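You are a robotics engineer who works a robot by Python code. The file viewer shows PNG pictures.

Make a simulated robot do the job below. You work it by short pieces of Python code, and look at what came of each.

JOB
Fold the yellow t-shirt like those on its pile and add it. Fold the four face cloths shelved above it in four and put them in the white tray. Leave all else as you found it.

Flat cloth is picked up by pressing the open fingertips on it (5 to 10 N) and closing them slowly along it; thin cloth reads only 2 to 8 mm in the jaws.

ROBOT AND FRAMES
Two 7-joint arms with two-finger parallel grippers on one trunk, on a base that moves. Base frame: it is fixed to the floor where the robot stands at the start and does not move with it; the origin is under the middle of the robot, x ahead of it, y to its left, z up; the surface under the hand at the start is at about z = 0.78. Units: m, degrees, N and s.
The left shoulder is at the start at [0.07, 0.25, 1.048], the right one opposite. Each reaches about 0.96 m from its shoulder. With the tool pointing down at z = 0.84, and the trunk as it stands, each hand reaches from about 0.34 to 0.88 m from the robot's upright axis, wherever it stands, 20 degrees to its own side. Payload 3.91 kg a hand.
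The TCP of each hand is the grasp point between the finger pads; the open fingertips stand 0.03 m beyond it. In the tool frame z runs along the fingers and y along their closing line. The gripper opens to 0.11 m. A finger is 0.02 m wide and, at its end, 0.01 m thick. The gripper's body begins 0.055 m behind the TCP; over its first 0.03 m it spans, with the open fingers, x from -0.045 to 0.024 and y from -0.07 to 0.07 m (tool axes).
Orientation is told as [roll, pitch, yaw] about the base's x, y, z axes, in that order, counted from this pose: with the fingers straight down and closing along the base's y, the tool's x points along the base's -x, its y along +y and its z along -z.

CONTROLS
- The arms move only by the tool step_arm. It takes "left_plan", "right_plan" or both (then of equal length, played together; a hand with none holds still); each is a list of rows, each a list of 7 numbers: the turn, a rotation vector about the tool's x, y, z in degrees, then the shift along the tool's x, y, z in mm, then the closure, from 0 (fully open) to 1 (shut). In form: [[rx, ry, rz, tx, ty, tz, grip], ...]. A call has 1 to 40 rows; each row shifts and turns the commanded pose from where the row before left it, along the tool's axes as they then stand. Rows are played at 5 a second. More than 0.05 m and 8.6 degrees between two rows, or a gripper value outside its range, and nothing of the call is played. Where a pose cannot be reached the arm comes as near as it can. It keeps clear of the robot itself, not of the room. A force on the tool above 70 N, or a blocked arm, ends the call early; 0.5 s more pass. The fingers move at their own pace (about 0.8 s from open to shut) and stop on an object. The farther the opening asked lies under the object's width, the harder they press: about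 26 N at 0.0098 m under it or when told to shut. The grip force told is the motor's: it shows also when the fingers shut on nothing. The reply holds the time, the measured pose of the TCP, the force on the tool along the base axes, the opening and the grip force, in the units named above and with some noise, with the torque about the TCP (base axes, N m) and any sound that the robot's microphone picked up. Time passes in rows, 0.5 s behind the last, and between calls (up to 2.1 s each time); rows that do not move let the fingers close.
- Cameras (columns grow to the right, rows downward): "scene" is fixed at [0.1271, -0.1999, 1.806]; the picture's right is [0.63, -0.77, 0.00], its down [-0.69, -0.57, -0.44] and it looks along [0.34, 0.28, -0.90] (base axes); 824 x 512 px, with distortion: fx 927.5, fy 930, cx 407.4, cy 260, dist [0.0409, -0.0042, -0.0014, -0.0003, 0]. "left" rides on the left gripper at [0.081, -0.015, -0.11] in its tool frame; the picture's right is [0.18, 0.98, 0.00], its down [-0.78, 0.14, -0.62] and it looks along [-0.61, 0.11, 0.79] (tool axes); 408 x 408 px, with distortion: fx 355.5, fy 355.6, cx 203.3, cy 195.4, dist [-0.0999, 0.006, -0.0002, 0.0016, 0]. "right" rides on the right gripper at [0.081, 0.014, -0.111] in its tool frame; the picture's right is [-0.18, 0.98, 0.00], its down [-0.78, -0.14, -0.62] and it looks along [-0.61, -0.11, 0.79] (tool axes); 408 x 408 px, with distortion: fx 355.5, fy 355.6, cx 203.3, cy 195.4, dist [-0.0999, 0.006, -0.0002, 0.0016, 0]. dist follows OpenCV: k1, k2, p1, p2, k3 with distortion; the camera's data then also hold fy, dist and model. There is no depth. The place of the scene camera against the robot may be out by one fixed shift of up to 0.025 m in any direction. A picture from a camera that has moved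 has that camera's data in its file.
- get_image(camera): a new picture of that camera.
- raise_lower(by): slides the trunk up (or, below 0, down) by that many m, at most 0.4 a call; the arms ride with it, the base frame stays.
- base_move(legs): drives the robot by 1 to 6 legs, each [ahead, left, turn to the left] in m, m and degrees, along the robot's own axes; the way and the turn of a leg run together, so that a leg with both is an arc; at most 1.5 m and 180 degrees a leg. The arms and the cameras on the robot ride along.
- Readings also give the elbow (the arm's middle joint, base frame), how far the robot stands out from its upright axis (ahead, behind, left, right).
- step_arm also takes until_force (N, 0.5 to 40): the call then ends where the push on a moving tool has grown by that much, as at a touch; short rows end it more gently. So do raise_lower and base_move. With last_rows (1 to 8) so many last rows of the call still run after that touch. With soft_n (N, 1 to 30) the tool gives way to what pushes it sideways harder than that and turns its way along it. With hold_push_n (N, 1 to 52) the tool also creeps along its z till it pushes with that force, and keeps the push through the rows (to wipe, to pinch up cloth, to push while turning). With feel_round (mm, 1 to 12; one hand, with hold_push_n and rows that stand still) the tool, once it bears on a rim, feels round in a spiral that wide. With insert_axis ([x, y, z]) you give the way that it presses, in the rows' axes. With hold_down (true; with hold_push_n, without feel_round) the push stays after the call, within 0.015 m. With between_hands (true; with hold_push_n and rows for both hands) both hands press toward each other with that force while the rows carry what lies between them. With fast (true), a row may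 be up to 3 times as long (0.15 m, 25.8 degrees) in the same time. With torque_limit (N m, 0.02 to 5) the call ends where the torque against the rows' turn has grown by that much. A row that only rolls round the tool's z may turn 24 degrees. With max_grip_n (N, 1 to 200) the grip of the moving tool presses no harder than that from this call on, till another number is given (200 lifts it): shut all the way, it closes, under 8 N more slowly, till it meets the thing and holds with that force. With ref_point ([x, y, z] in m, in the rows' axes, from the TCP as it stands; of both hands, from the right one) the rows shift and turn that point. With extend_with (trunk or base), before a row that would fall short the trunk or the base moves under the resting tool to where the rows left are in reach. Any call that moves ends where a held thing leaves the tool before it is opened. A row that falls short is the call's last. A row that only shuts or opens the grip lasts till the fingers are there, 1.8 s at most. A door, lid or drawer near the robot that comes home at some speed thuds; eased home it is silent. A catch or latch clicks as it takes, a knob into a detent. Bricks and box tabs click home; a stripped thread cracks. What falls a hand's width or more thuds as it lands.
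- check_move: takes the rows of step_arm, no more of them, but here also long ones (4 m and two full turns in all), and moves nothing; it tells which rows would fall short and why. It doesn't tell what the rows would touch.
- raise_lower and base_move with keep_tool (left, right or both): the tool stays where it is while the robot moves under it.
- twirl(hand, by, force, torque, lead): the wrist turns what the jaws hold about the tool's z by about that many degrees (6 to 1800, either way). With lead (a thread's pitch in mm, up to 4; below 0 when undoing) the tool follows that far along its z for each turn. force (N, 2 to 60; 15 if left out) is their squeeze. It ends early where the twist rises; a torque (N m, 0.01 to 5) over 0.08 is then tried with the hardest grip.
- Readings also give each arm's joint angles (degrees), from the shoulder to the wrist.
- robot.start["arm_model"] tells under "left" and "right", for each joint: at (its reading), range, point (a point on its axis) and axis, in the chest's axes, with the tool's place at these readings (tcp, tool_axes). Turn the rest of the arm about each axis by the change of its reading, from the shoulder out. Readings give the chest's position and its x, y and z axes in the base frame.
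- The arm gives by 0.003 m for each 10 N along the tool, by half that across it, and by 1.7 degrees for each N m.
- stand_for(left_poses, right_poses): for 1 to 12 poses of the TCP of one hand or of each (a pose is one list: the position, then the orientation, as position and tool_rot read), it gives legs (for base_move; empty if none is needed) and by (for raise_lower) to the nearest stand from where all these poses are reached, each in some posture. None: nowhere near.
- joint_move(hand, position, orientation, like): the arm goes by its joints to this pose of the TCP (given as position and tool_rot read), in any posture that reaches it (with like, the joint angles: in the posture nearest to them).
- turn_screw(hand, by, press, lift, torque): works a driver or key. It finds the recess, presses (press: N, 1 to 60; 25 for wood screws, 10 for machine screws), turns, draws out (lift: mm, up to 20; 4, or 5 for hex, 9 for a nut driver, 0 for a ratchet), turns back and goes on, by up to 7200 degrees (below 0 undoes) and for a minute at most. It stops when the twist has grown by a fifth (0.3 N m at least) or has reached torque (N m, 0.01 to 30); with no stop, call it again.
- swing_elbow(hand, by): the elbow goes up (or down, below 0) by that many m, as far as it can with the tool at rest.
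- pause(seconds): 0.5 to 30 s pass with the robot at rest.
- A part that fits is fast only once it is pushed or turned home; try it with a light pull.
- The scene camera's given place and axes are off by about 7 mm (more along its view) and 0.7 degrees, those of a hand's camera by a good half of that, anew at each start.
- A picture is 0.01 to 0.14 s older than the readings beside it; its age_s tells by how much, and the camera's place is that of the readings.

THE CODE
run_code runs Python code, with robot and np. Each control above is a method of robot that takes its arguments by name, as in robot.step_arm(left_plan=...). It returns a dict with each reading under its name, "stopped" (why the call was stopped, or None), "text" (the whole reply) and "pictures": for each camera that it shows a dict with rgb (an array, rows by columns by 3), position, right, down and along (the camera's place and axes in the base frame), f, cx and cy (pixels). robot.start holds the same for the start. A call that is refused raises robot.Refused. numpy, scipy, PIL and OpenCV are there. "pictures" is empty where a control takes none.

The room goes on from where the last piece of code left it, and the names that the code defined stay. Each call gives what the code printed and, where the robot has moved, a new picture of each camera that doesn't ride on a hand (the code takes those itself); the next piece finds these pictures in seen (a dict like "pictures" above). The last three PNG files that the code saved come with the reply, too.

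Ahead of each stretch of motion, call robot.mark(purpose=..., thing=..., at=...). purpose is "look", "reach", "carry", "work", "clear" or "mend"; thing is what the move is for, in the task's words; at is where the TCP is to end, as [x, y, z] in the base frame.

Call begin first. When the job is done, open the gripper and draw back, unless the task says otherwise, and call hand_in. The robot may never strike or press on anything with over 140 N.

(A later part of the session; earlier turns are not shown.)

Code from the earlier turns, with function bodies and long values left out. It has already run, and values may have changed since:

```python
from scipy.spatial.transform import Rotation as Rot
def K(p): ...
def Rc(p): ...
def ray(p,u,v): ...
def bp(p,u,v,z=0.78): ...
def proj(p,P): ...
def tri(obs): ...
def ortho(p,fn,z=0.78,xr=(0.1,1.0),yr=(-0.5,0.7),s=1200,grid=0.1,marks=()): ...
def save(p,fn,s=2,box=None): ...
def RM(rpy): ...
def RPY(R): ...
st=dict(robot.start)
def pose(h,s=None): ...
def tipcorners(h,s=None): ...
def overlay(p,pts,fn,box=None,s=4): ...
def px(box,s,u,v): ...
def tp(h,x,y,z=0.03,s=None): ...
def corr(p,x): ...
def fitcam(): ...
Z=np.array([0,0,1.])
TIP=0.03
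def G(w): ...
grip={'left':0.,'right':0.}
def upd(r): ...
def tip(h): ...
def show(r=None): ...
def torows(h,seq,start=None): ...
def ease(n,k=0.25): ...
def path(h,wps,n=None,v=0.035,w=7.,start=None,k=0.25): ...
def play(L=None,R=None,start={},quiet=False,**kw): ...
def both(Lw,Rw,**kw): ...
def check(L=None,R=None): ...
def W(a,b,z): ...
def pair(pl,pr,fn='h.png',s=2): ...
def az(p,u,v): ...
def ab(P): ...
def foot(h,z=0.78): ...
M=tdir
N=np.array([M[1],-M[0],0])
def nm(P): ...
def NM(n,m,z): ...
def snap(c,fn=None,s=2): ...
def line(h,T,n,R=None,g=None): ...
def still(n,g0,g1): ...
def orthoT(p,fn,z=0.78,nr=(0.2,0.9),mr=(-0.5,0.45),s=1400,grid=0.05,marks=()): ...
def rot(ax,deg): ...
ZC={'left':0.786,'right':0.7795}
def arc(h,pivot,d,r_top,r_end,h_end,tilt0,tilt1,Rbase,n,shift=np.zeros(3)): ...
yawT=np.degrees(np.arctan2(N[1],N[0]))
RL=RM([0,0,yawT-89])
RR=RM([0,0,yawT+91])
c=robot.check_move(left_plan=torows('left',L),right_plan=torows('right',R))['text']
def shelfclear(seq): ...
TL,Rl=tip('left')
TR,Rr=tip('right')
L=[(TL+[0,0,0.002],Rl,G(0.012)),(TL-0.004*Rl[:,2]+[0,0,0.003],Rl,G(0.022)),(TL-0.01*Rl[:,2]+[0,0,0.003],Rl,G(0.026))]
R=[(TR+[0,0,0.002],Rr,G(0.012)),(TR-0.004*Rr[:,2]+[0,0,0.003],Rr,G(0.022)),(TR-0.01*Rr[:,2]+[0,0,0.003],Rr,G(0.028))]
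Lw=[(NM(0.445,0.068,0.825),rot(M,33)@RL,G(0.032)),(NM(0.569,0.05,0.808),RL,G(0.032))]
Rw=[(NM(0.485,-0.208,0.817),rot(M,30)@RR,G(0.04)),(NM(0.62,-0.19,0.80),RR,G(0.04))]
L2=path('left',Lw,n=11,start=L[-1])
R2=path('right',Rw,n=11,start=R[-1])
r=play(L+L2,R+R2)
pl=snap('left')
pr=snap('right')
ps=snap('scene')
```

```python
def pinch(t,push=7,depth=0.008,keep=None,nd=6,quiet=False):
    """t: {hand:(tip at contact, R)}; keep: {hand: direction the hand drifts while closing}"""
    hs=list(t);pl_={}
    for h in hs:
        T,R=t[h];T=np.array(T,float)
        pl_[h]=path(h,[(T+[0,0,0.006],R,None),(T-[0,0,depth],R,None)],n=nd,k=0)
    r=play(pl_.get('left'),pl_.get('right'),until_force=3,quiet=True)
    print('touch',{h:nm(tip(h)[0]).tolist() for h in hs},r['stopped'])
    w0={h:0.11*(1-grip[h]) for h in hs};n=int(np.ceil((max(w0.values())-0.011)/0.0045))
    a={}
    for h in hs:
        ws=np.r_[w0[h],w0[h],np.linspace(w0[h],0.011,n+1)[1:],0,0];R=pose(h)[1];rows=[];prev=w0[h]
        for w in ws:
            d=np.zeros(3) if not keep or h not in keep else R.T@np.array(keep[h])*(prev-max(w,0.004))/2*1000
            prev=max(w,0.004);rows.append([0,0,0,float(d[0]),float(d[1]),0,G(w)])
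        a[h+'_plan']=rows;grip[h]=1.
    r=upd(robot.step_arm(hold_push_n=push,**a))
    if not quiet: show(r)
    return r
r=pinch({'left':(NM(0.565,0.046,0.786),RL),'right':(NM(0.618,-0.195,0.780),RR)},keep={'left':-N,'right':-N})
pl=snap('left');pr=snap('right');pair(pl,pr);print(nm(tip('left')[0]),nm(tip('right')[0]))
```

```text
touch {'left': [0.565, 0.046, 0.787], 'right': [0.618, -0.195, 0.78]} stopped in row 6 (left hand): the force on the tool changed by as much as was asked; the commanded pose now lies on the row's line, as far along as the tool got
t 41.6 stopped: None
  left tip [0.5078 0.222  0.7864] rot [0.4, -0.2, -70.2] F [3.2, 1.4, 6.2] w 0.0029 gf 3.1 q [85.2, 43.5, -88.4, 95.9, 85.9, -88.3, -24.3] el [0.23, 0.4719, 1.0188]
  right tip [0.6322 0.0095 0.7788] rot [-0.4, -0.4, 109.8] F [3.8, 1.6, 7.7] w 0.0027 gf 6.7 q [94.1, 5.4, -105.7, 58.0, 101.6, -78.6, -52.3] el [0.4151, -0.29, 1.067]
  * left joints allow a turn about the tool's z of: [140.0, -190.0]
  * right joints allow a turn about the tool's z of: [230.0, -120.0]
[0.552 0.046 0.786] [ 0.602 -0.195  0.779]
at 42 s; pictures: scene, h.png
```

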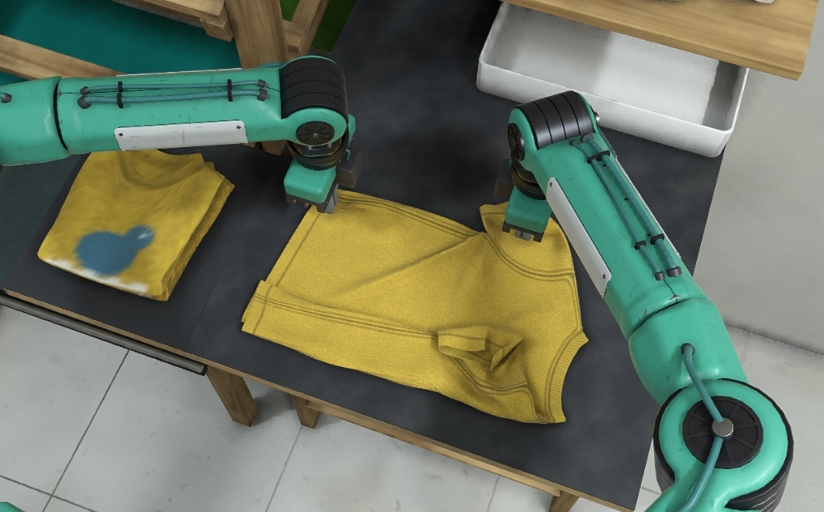

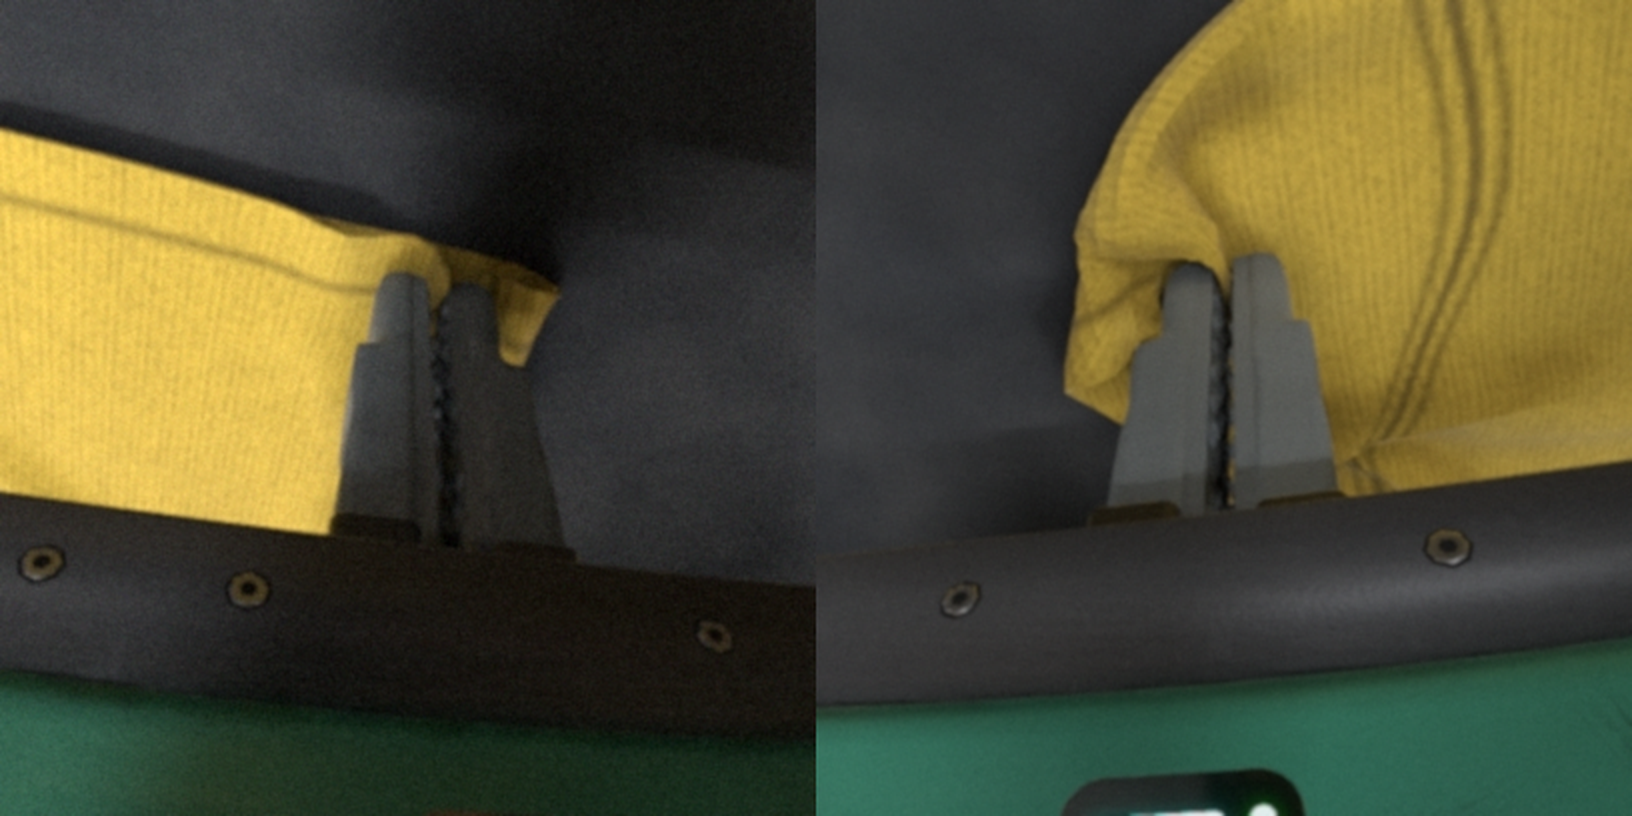

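```python
L=arc('left',NM(0.521,0.046,0.784),-N,0.034,0.038,0.02,0,40,RL,13)
R=arc('right',NM(0.526,-0.195,0.777),-N,0.072,0.076,0.028,0,40,RR,13)
print([nm(x[0]).tolist() for x in R[::3]],nm(L[-1][0]),shelfclear(R));c=robot.check_move(left_plan=torows('left',L),right_plan=torows('right',R))['text'];print(c)
if 'every row' in c and shelfclear(R)>-0.005:
    robot.mark(purpose='work',thing='yellow t-shirt: fold far side in',at=(L[-1][0]-L[-1][1][:,2]*TIP).tolist())
    r=play(L,R)
    pl=snap('left');pr=snap('right');pair(pl,pr);ps=snap('scene');_=orthoT(ps,'o.png')
```

```text
[[0.601, -0.195, 0.784], [0.579, -0.195, 0.824], [0.529, -0.195, 0.849], [0.477, -0.195, 0.829], [0.455, -0.195, 0.805]] [0.489 0.046 0.804] 0.035
every row is in reach
t 44.8 stopped: None
  left tip [0.4462 0.201  0.8012] rot [39.7, -0.5, -70.4] F [-0.7, 0.4, 0.1] w 0.0027 gf 2.7 q [83.9, 50.4, -96.4, 130.6, 39.9, -87.6, 7.2] el [0.1921, 0.5033, 1.0139]
  right tip [ 0.4921 -0.0382  0.8023] rot [-39.5, 0.8, 109.9] F [-0.1, -0.3, 0.4] w 0.0026 gf 5.5 q [103.2, 24.1, -115.8, 120.3, 47.1, -66.5, 7.8] el [0.3949, -0.4221, 1.1208]
  * left joints allow a turn about the tool's z of: [210.0, -250.0]
  * right joints allow a turn about the tool's z of: [250.0, -210.0]
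at 46 s; pictures: scene, h.png, o.png
```

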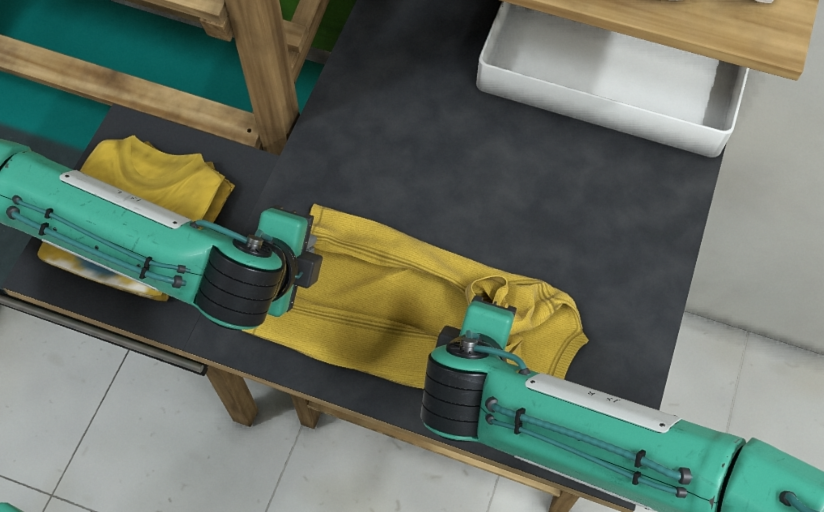

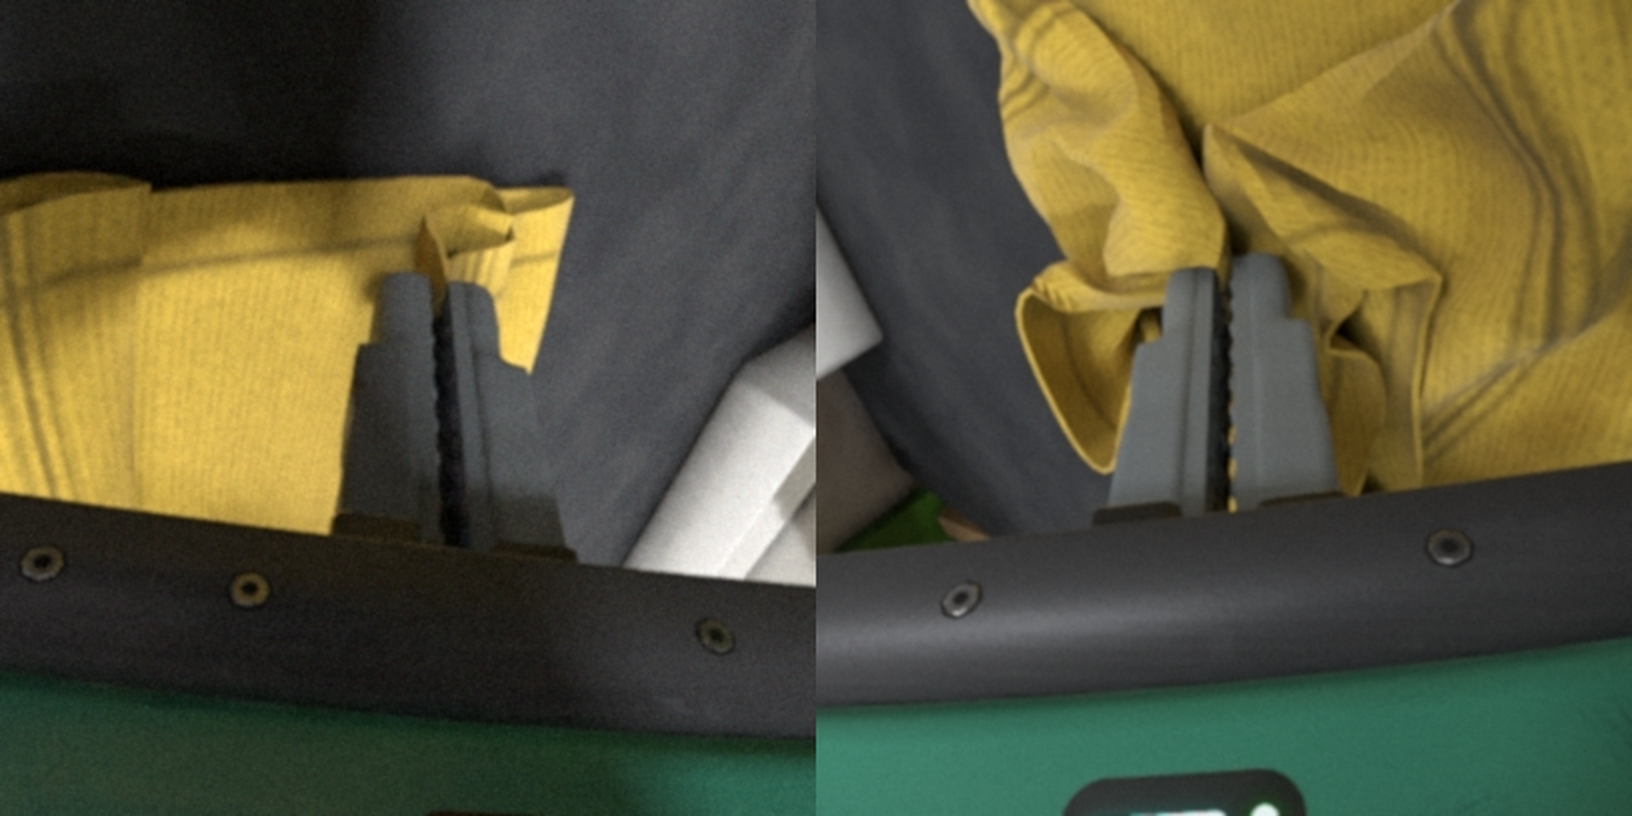

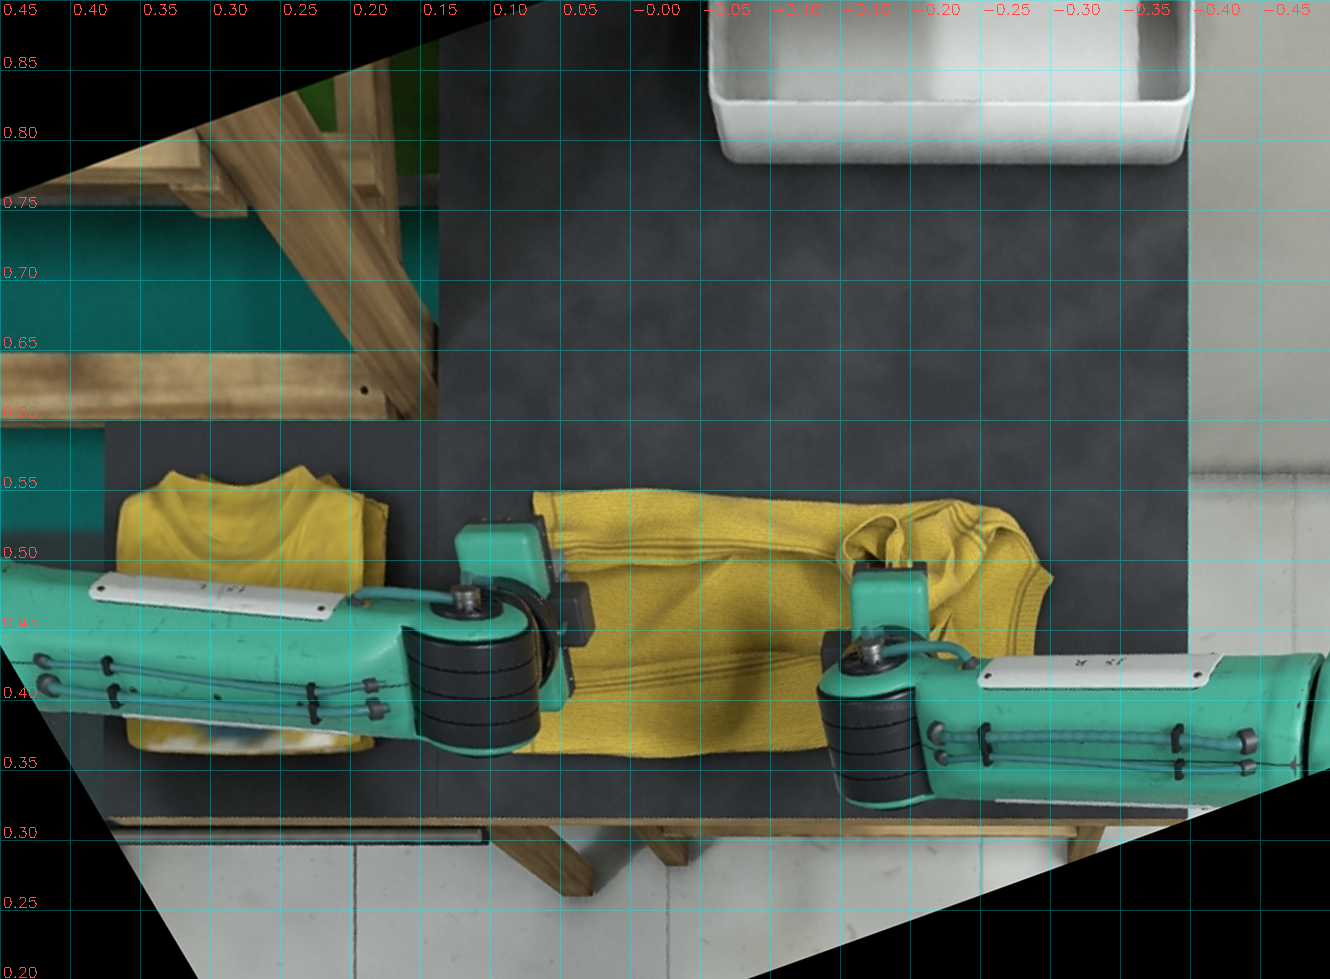

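```python
TL,Rl=tip('left');TR,Rr=tip('right')
robot.mark(purpose='work',thing='yellow t-shirt: fold far side in',at=(TL-0.038*N-Rl[:,2]*TIP).tolist())
L,R=both([(TL-0.038*N+[0,0,0.003],None,1.)],[(TR-0.028*N+[0,0,0.004],None,1.)],v=0.01)
r=play(L,R)
pl=snap('left');pr=snap('right');pair(pl,pr);ps=snap('scene');_=orthoT(ps,'o.png',z=0.787,nr=(0.25,0.7),mr=(-0.42,0.42),s=1800)
```

```text
t 47.1 stopped: None
  left tip [0.4101 0.1882 0.8034] rot [39.6, -0.5, -70.4] F [-0.4, 0.8, 0.7] w 0.0027 gf 2.1 q [83.0, 50.1, -96.3, 136.3, 39.3, -92.3, 11.1] el [0.1929, 0.5019, 1.009]
  right tip [ 0.4657 -0.0473  0.8059] rot [-39.4, 0.7, 109.9] F [0.1, 0.0, 0.2] w 0.0026 gf 5.9 q [103.5, 25.1, -115.4, 125.0, 46.4, -69.4, 10.3] el [0.3929, -0.429, 1.122]
  * left joints allow a turn about the tool's z of: [210.0, -210.0]
  * right joints allow a turn about the tool's z of: [250.0, -220.0]
at 48 s; pictures: scene, h.png, o.png
```

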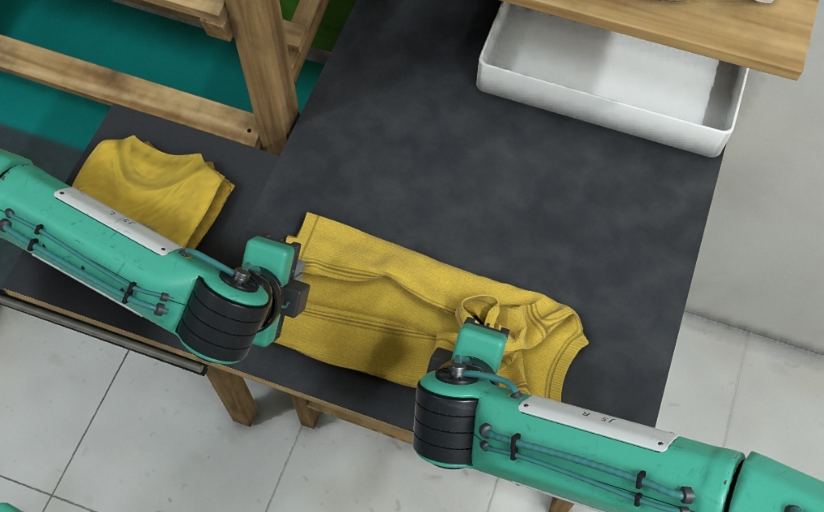

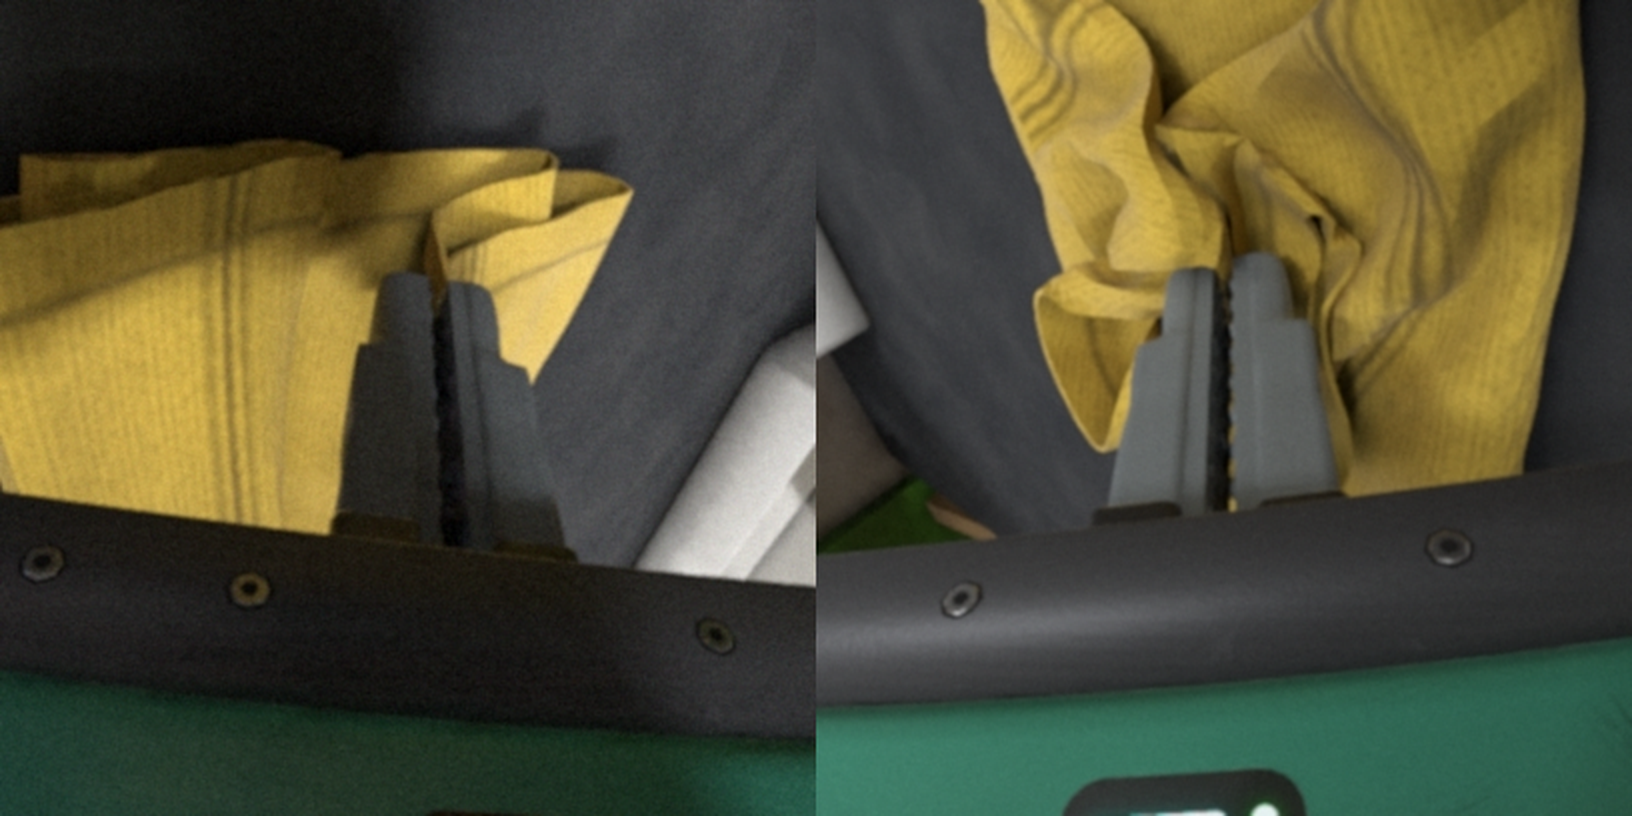

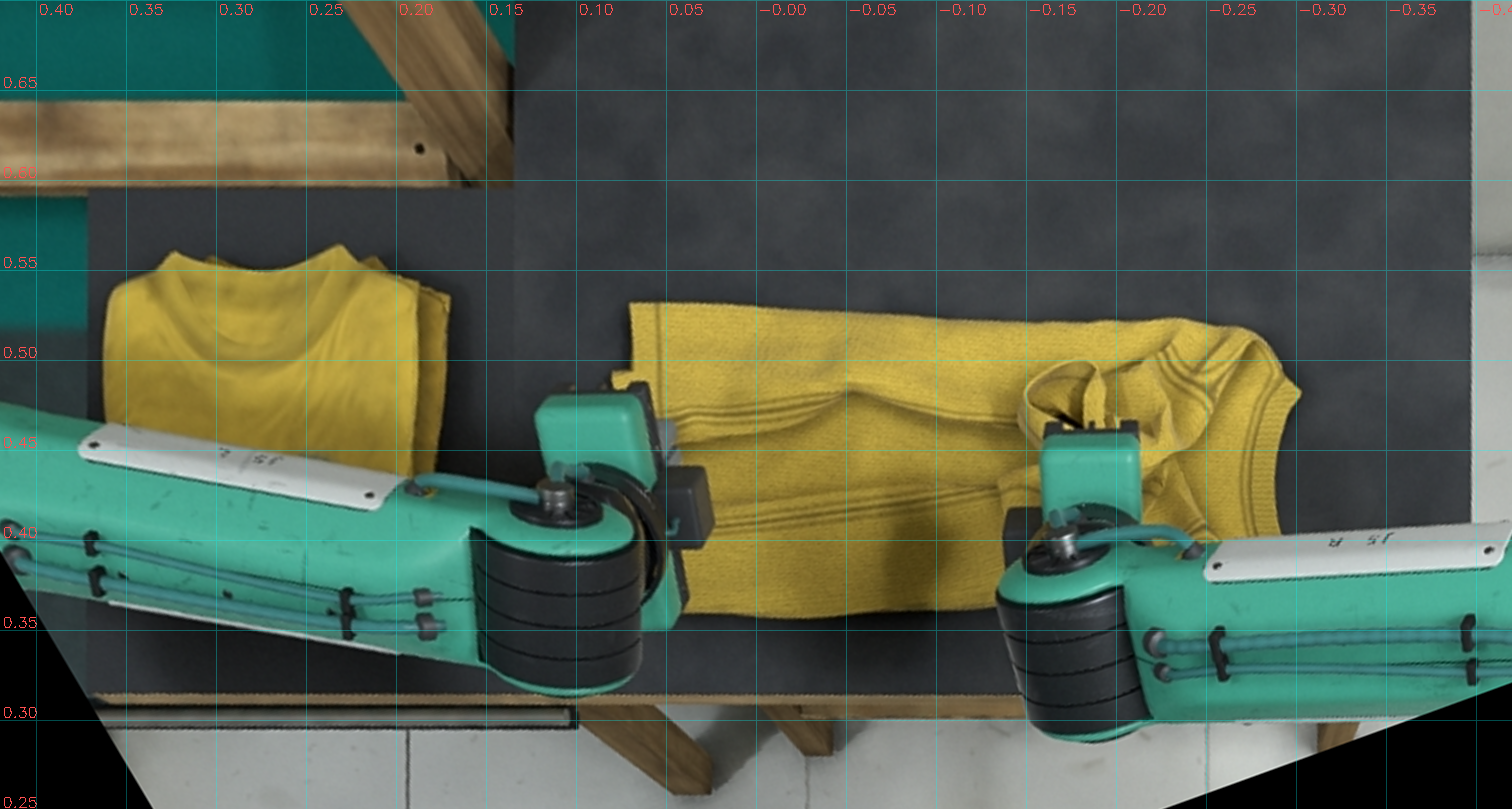

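```python
def Rn(phi,tilt=0): return rot(N,-tilt)@rot(M,-phi)@RM([0,0,yawT])       # near hand (left); tilt>0: body leans to +m
def Rf(phi,tilt=0): return rot(N,-tilt)@rot(M,phi)@RM([0,0,yawT+180])    # far hand (right)
print(nm(Rn(10,20)[:,2]))
TL,Rl=tip('left');TR,Rr=tip('right')
for phi in (7,10,14):
    L=[(TL-0.04*Rl[:,2]+[0,0,.02],Rl,.7),(NM(.39,-.08,.87),rot(Z,-45)@Rn(phi),.7),(NM(.385,-.262,.82),Rn(phi),.7),(NM(.385,-.262,.786),Rn(phi),.7),(NM(.385,-.11,.92),Rn(phi,5),1),(NM(.385,.05,.82),Rn(phi,15),1)]
    R=[(TR-0.04*Rr[:,2]+[0,0,.02],Rr,.7),(NM(.48,-.25,.87),rot(Z,-45)@Rf(phi),.7),(NM(.498,-.262,.82),Rf(phi),.7),(NM(.498,-.262,.78),Rf(phi),.7),(NM(.498,-.11,.92),Rf(phi,5),1),(NM(.498,.05,.82),Rf(phi,15),1)]
    print(phi);check(L,R)
```

```text
[ 0.174 -0.337 -0.925]
7
right hand would fall short: row 6 (row 6: joint 2 at its end (1 is at the shoulder); short by 0.018 m and 1.0 degrees; no clear posture reaches the last pose from here; it does with the base 0.1 m ahead and 0.0 to the left; it does with the tool turned by [14.0, 4.0, -2.0] degrees about the base axes; with extend_with the robot looks for a place from which the rows are in reach)
10
right hand would fall short: row 6 (row 6: joint 2 at its end (1 is at the shoulder); short by 0.028 m and 1.0 degrees; no clear posture reaches the last pose from here; it does with the base 0.1 m ahead and 0.0 to the left; it does with the tool turned by [13.0, -7.0, 1.0] degrees about the base axes; with extend_with the robot looks for a place from which the rows are in reach)
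14
right hand would fall short: row 6 (row 6: joint 2 at its end (1 is at the shoulder); short by 0.038 m and 2.0 degrees; no clear posture reaches the last pose from here; it does with the base 0.1 m ahead and 0.0 to the left; it does with the tool turned by [13.0, -7.0, 0.0] degrees about the base axes; with extend_with the robot looks for a place from which the rows are in reach)
at 50 s; pictures: scene
```

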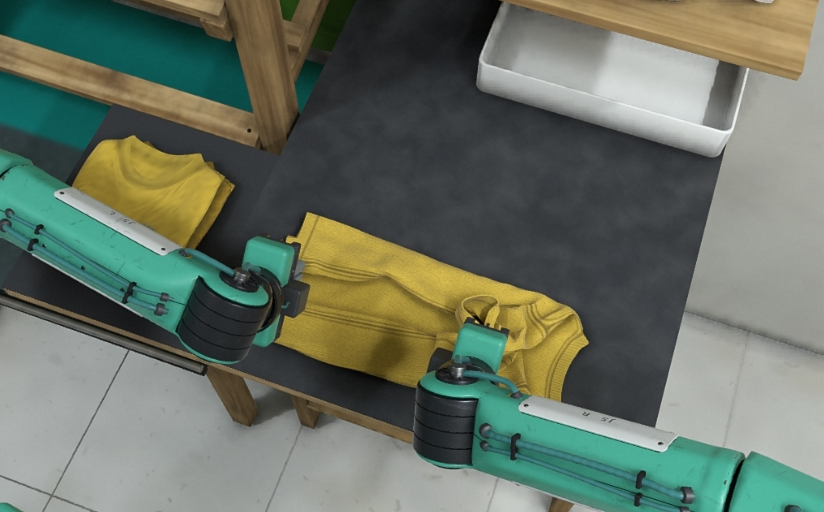

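```python
PH=9
robot.mark(purpose='clear',thing='yellow t-shirt: far side',at=(TL-0.07*Rl[:,2]).tolist())
L=[(TL+[0,0,0.002],Rl,G(0.012)),(TL-0.004*Rl[:,2]+[0,0,0.003],Rl,G(0.022)),(TL-0.012*Rl[:,2]+[0,0,0.003],Rl,G(0.026))]
R=[(TR+[0,0,0.002],Rr,G(0.012)),(TR-0.004*Rr[:,2]+[0,0,0.003],Rr,G(0.022)),(TR-0.012*Rr[:,2]+[0,0,0.003],Rr,G(0.03))]
Lw=[(NM(0.42,0.04,0.84),rot(M,-33)@RL,G(0.036)),(NM(.39,-.09,.86),rot(Z,-45)@Rn(PH+8),None),(NM(.385,-.262,.835),Rn(PH),None)]
Rw=[(NM(0.402,-0.197,0.85),rot(M,-30)@RR,G(0.036)),(NM(.48,-.25,.86),rot(Z,-45)@Rf(2),None),(NM(.498,-.262,.83),Rf(PH),None)]
L2=path('left',Lw,n=21,start=L[-1]);R2=path('right',Rw,n=21,start=R[-1])
c=robot.check_move(left_plan=torows('left',L+L2),right_plan=torows('right',R+R2))['text'];print(c,shelfclear(R2))
print(max(np.linalg.norm(x[:3]) for x in torows('left',L+L2)+torows('right',R+R2)))
if 'every row' in c:
    robot.mark(purpose='reach',thing='yellow t-shirt: shoulders',at=NM(.385,-.262,.816).tolist())
    r=play(L+L2,R+R2)
    r=upd(robot.base_move(legs=[[0.062,-0.085,24.4]],keep_tool='both'));show(r);print(st['robot x, y, heading'])
    pl=snap('left');pr=snap('right');ps=snap('scene');_=orthoT(ps,'o.png',z=0.787,nr=(0.25,0.7),mr=(-0.42,0.42),s=1800)
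    overlay(pl,foot('left',0.79),'a.png',None,2);overlay(pr,foot('right',0.784),'b.png',None,2)
```

```text
every row is in reach 0.053
6.54129873308058
t 56.3 stopped: None
  left tip [ 0.4479 -0.1236  0.8353] rot [0.1, -9.4, 18.4] F [0.1, 0.3, 0.0] w 0.0357 gf 0.0 q [84.7, 3.5, -82.8, 95.4, 75.8, -99.4, 101.7] el [0.3551, 0.2291, 1.0091]
  right tip [ 0.5556 -0.0883  0.8297] rot [0.0, -8.6, -161.6] F [0.1, 0.1, 0.0] w 0.0359 gf 0.1 q [99.9, 20.8, -104.3, 80.2, 107.0, -87.0, -135.0] el [0.4039, -0.398, 1.104]
  * left joints allow a turn about the tool's z of: [270.0, -70.0]
  * right joints allow a turn about the tool's z of: [320.0, -30.0]
t 60.2 stopped: None
  left tip [ 0.4468 -0.1264  0.8349] rot [0.0, -9.1, 18.5] F [-0.3, 0.2, 0.3] w 0.0357 gf 0.0 q [84.5, -12.3, -84.6, 97.8, 76.1, -98.3, 96.3] el [0.3201, 0.2191, 1.0089]
  right tip [ 0.5544 -0.0917  0.8301] rot [0.1, -8.7, -162.0] F [0.2, 0.4, 0.1] w 0.0359 gf 0.1 q [105.9, 51.4, -108.9, 113.2, 104.7, -83.1, -109.1] el [0.5621, -0.447, 1.11]
[0.0052, -0.1377, 30.9]
at 60 s; pictures: scene, o.png, a.png, b.png
```

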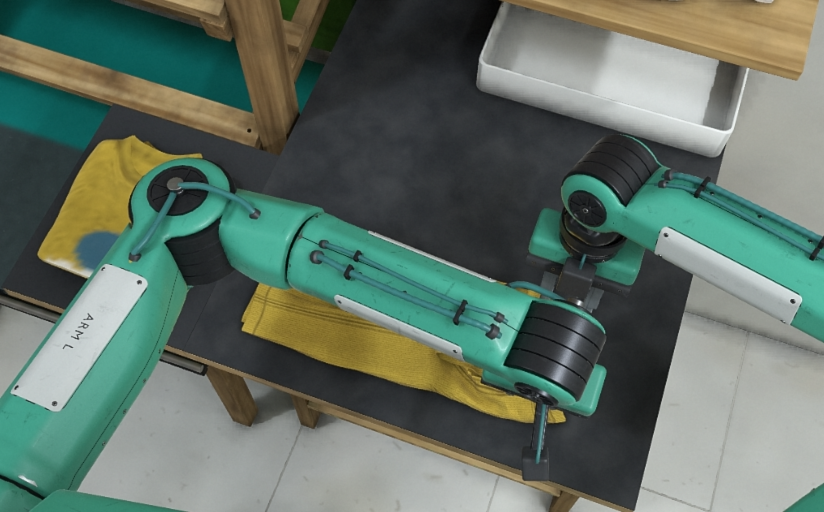

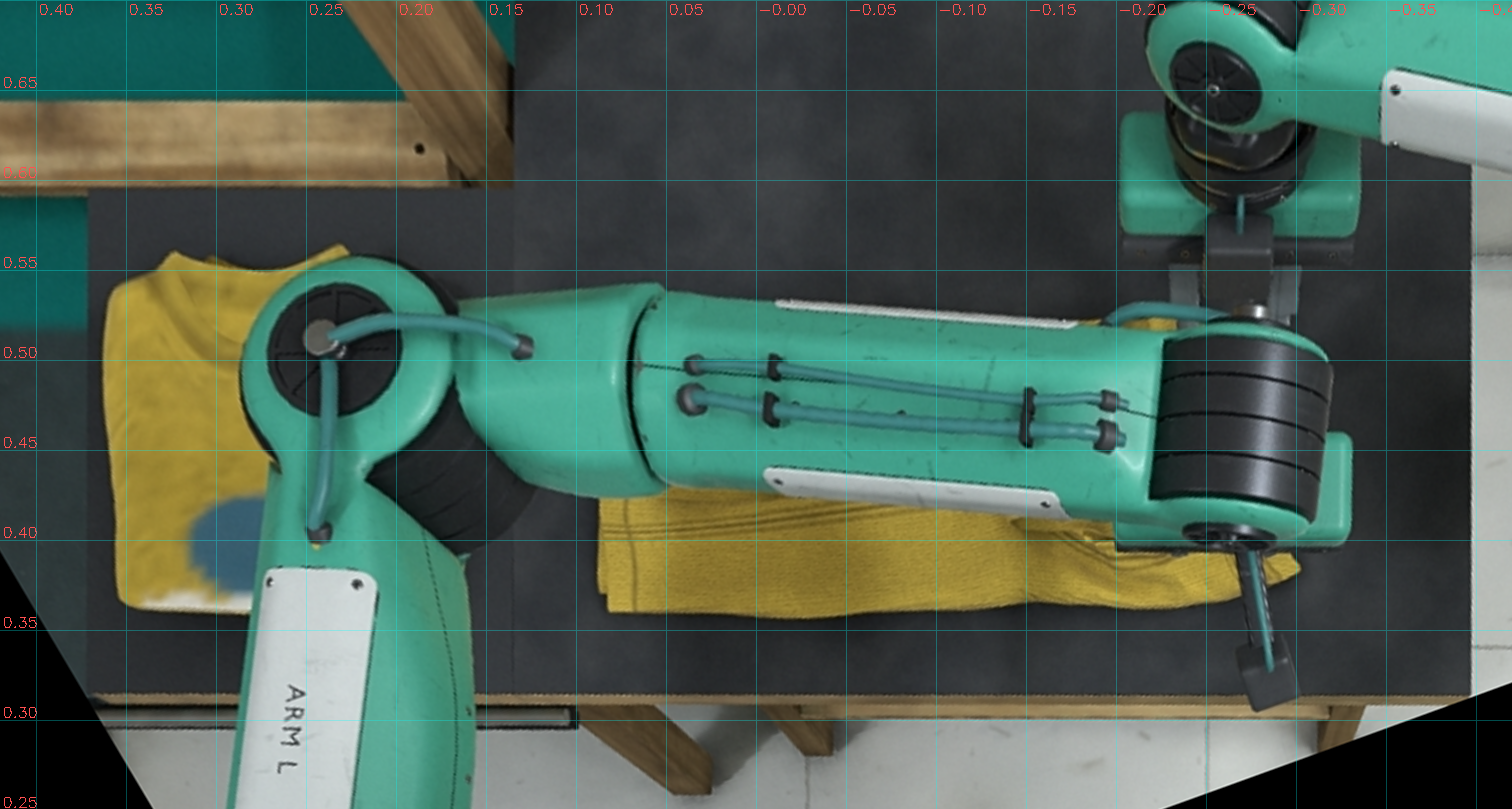

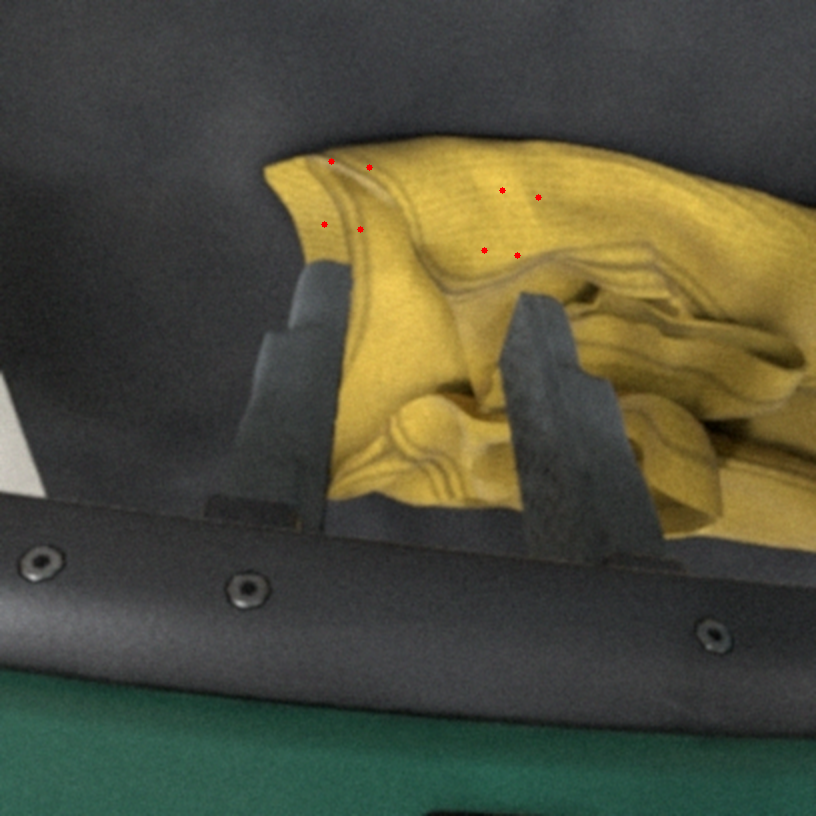

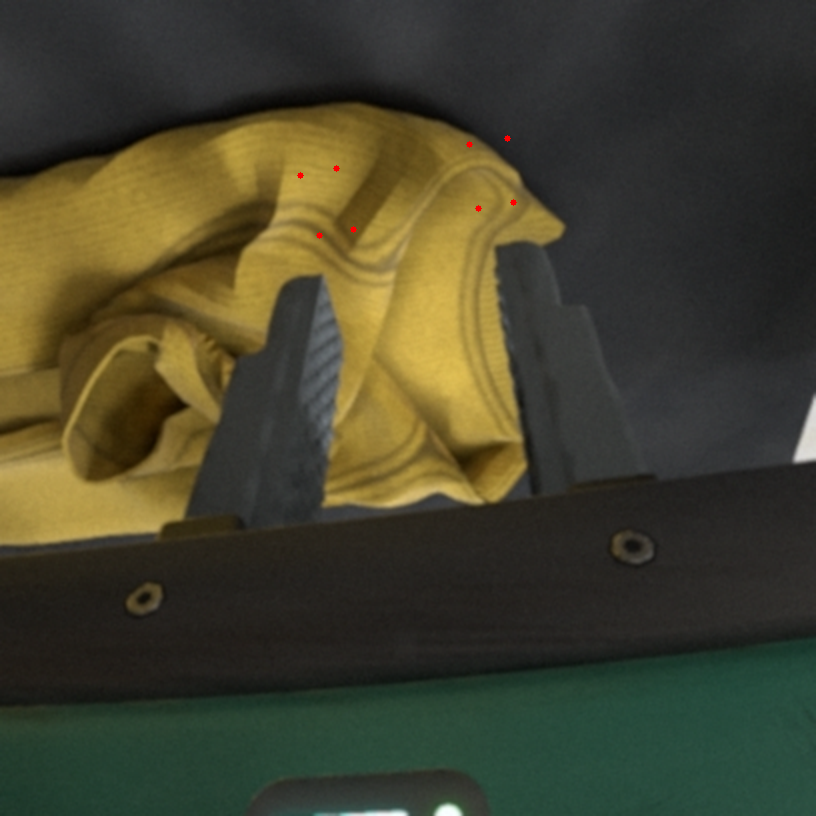

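```python
r=pinch({'left':(NM(0.387,-0.260,0.789),Rn(PH-1,-4)),'right':(NM(0.495,-0.257,0.783),Rf(PH-1,-4))},keep={'left':M*0.5,'right':M*0.5},nd=8)
pl=snap('left');pr=snap('right');pair(pl,pr);print(nm(tip('left')[0]),nm(tip('right')[0]))
```

```text
touch {'left': [0.387, -0.261, 0.79], 'right': [0.495, -0.258, 0.783]} stopped in row 8 (left hand): the force on the tool changed by as much as was asked; the commanded pose now lies on the row's line, as far along as the tool got
t 65.2 stopped: None
  left tip [ 0.4482 -0.1156  0.7884] rot [3.9, -7.9, 18.3] F [1.5, -2.7, 6.7] w 0.0036 gf 8.8 q [81.6, -12.4, -89.1, 95.4, 74.3, -97.9, 94.7] el [0.318, 0.217, 0.9881]
  right tip [ 0.5485 -0.0772  0.7809] rot [-3.9, -8.1, -160.7] F [1.1, -3.3, 6.4] w 0.0044 gf 6.5 q [99.5, 51.2, -108.8, 113.1, 100.0, -76.2, -109.7] el [0.5671, -0.4419, 1.0819]
  * left joints allow a turn about the tool's z of: [260.0, -80.0]
  * right joints allow a turn about the tool's z of: [290.0, -60.0]
[ 0.387 -0.254  0.788] [ 0.494 -0.25   0.781]
at 65 s; pictures: scene, h.png
```

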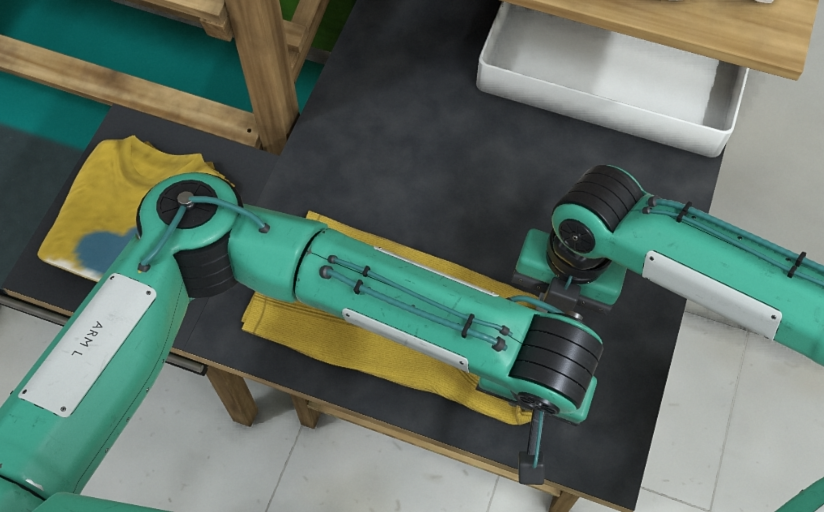

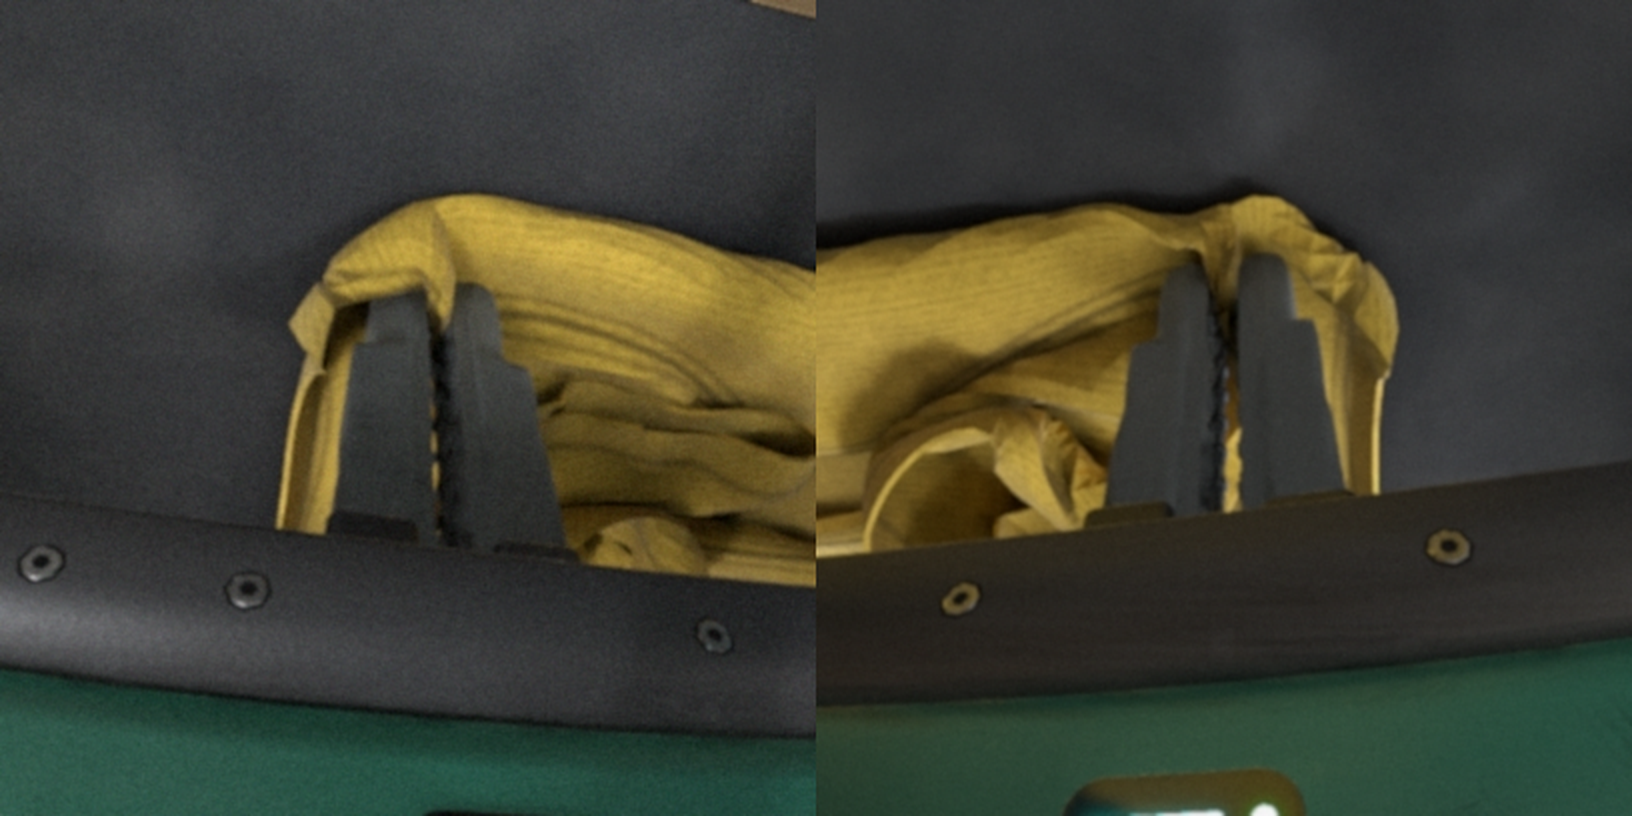

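```python
wp=[(-0.243,0.028,-2),(-0.195,0.092,4),(-0.115,0.148,12),(-0.04,0.108,21),(0.018,0.036,28)]
Lw=[(NM(0.385,m,0.786+z),Rn(PH-1,t),1.) for m,z,t in wp];Rw=[(NM(0.497,m,0.7795+z),Rf(PH-1,t),1.) for m,z,t in wp]
L=path('left',Lw,n=22);R=path('right',Rw,n=22)
c=robot.check_move(left_plan=torows('left',L),right_plan=torows('right',R))['text'];print(c,shelfclear(R))
if 'every row' in c:
    robot.mark(purpose='work',thing='yellow t-shirt: fold in half, collar onto hem',at=(L[-1][0]-L[-1][1][:,2]*TIP).tolist())
    r=play(L,R)
    pl=snap('left');pr=snap('right');pair(pl,pr);ps=snap('scene');_=orthoT(ps,'o.png',z=0.79,nr=(0.25,0.7),mr=(-0.42,0.42),s=1800)
```

```text
every row is in reach -0.002
t 71.1 stopped: None
  left tip [0.3581 0.1425 0.8205] rot [-28.2, -7.2, 22.6] F [0.1, 0.4, -0.1] w 0.0032 gf 7.4 q [62.4, 42.9, -63.7, 127.7, 80.8, -78.2, 68.7] el [0.04, 0.4758, 0.91]
  right tip [0.4635 0.1781 0.8133] rot [28.0, -6.8, -165.0] F [-0.3, 0.0, 0.0] w 0.0043 gf 6.4 q [100.4, -4.8, -111.3, 69.4, 111.7, -101.8, -96.7] el [0.5, -0.074, 1.108]
  * left joints allow a turn about the tool's z of: [240.0, -100.0]
  * right joints allow a turn about the tool's z of: [240.0, -70.0]
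at 72 s; pictures: scene, h.png, o.png
```

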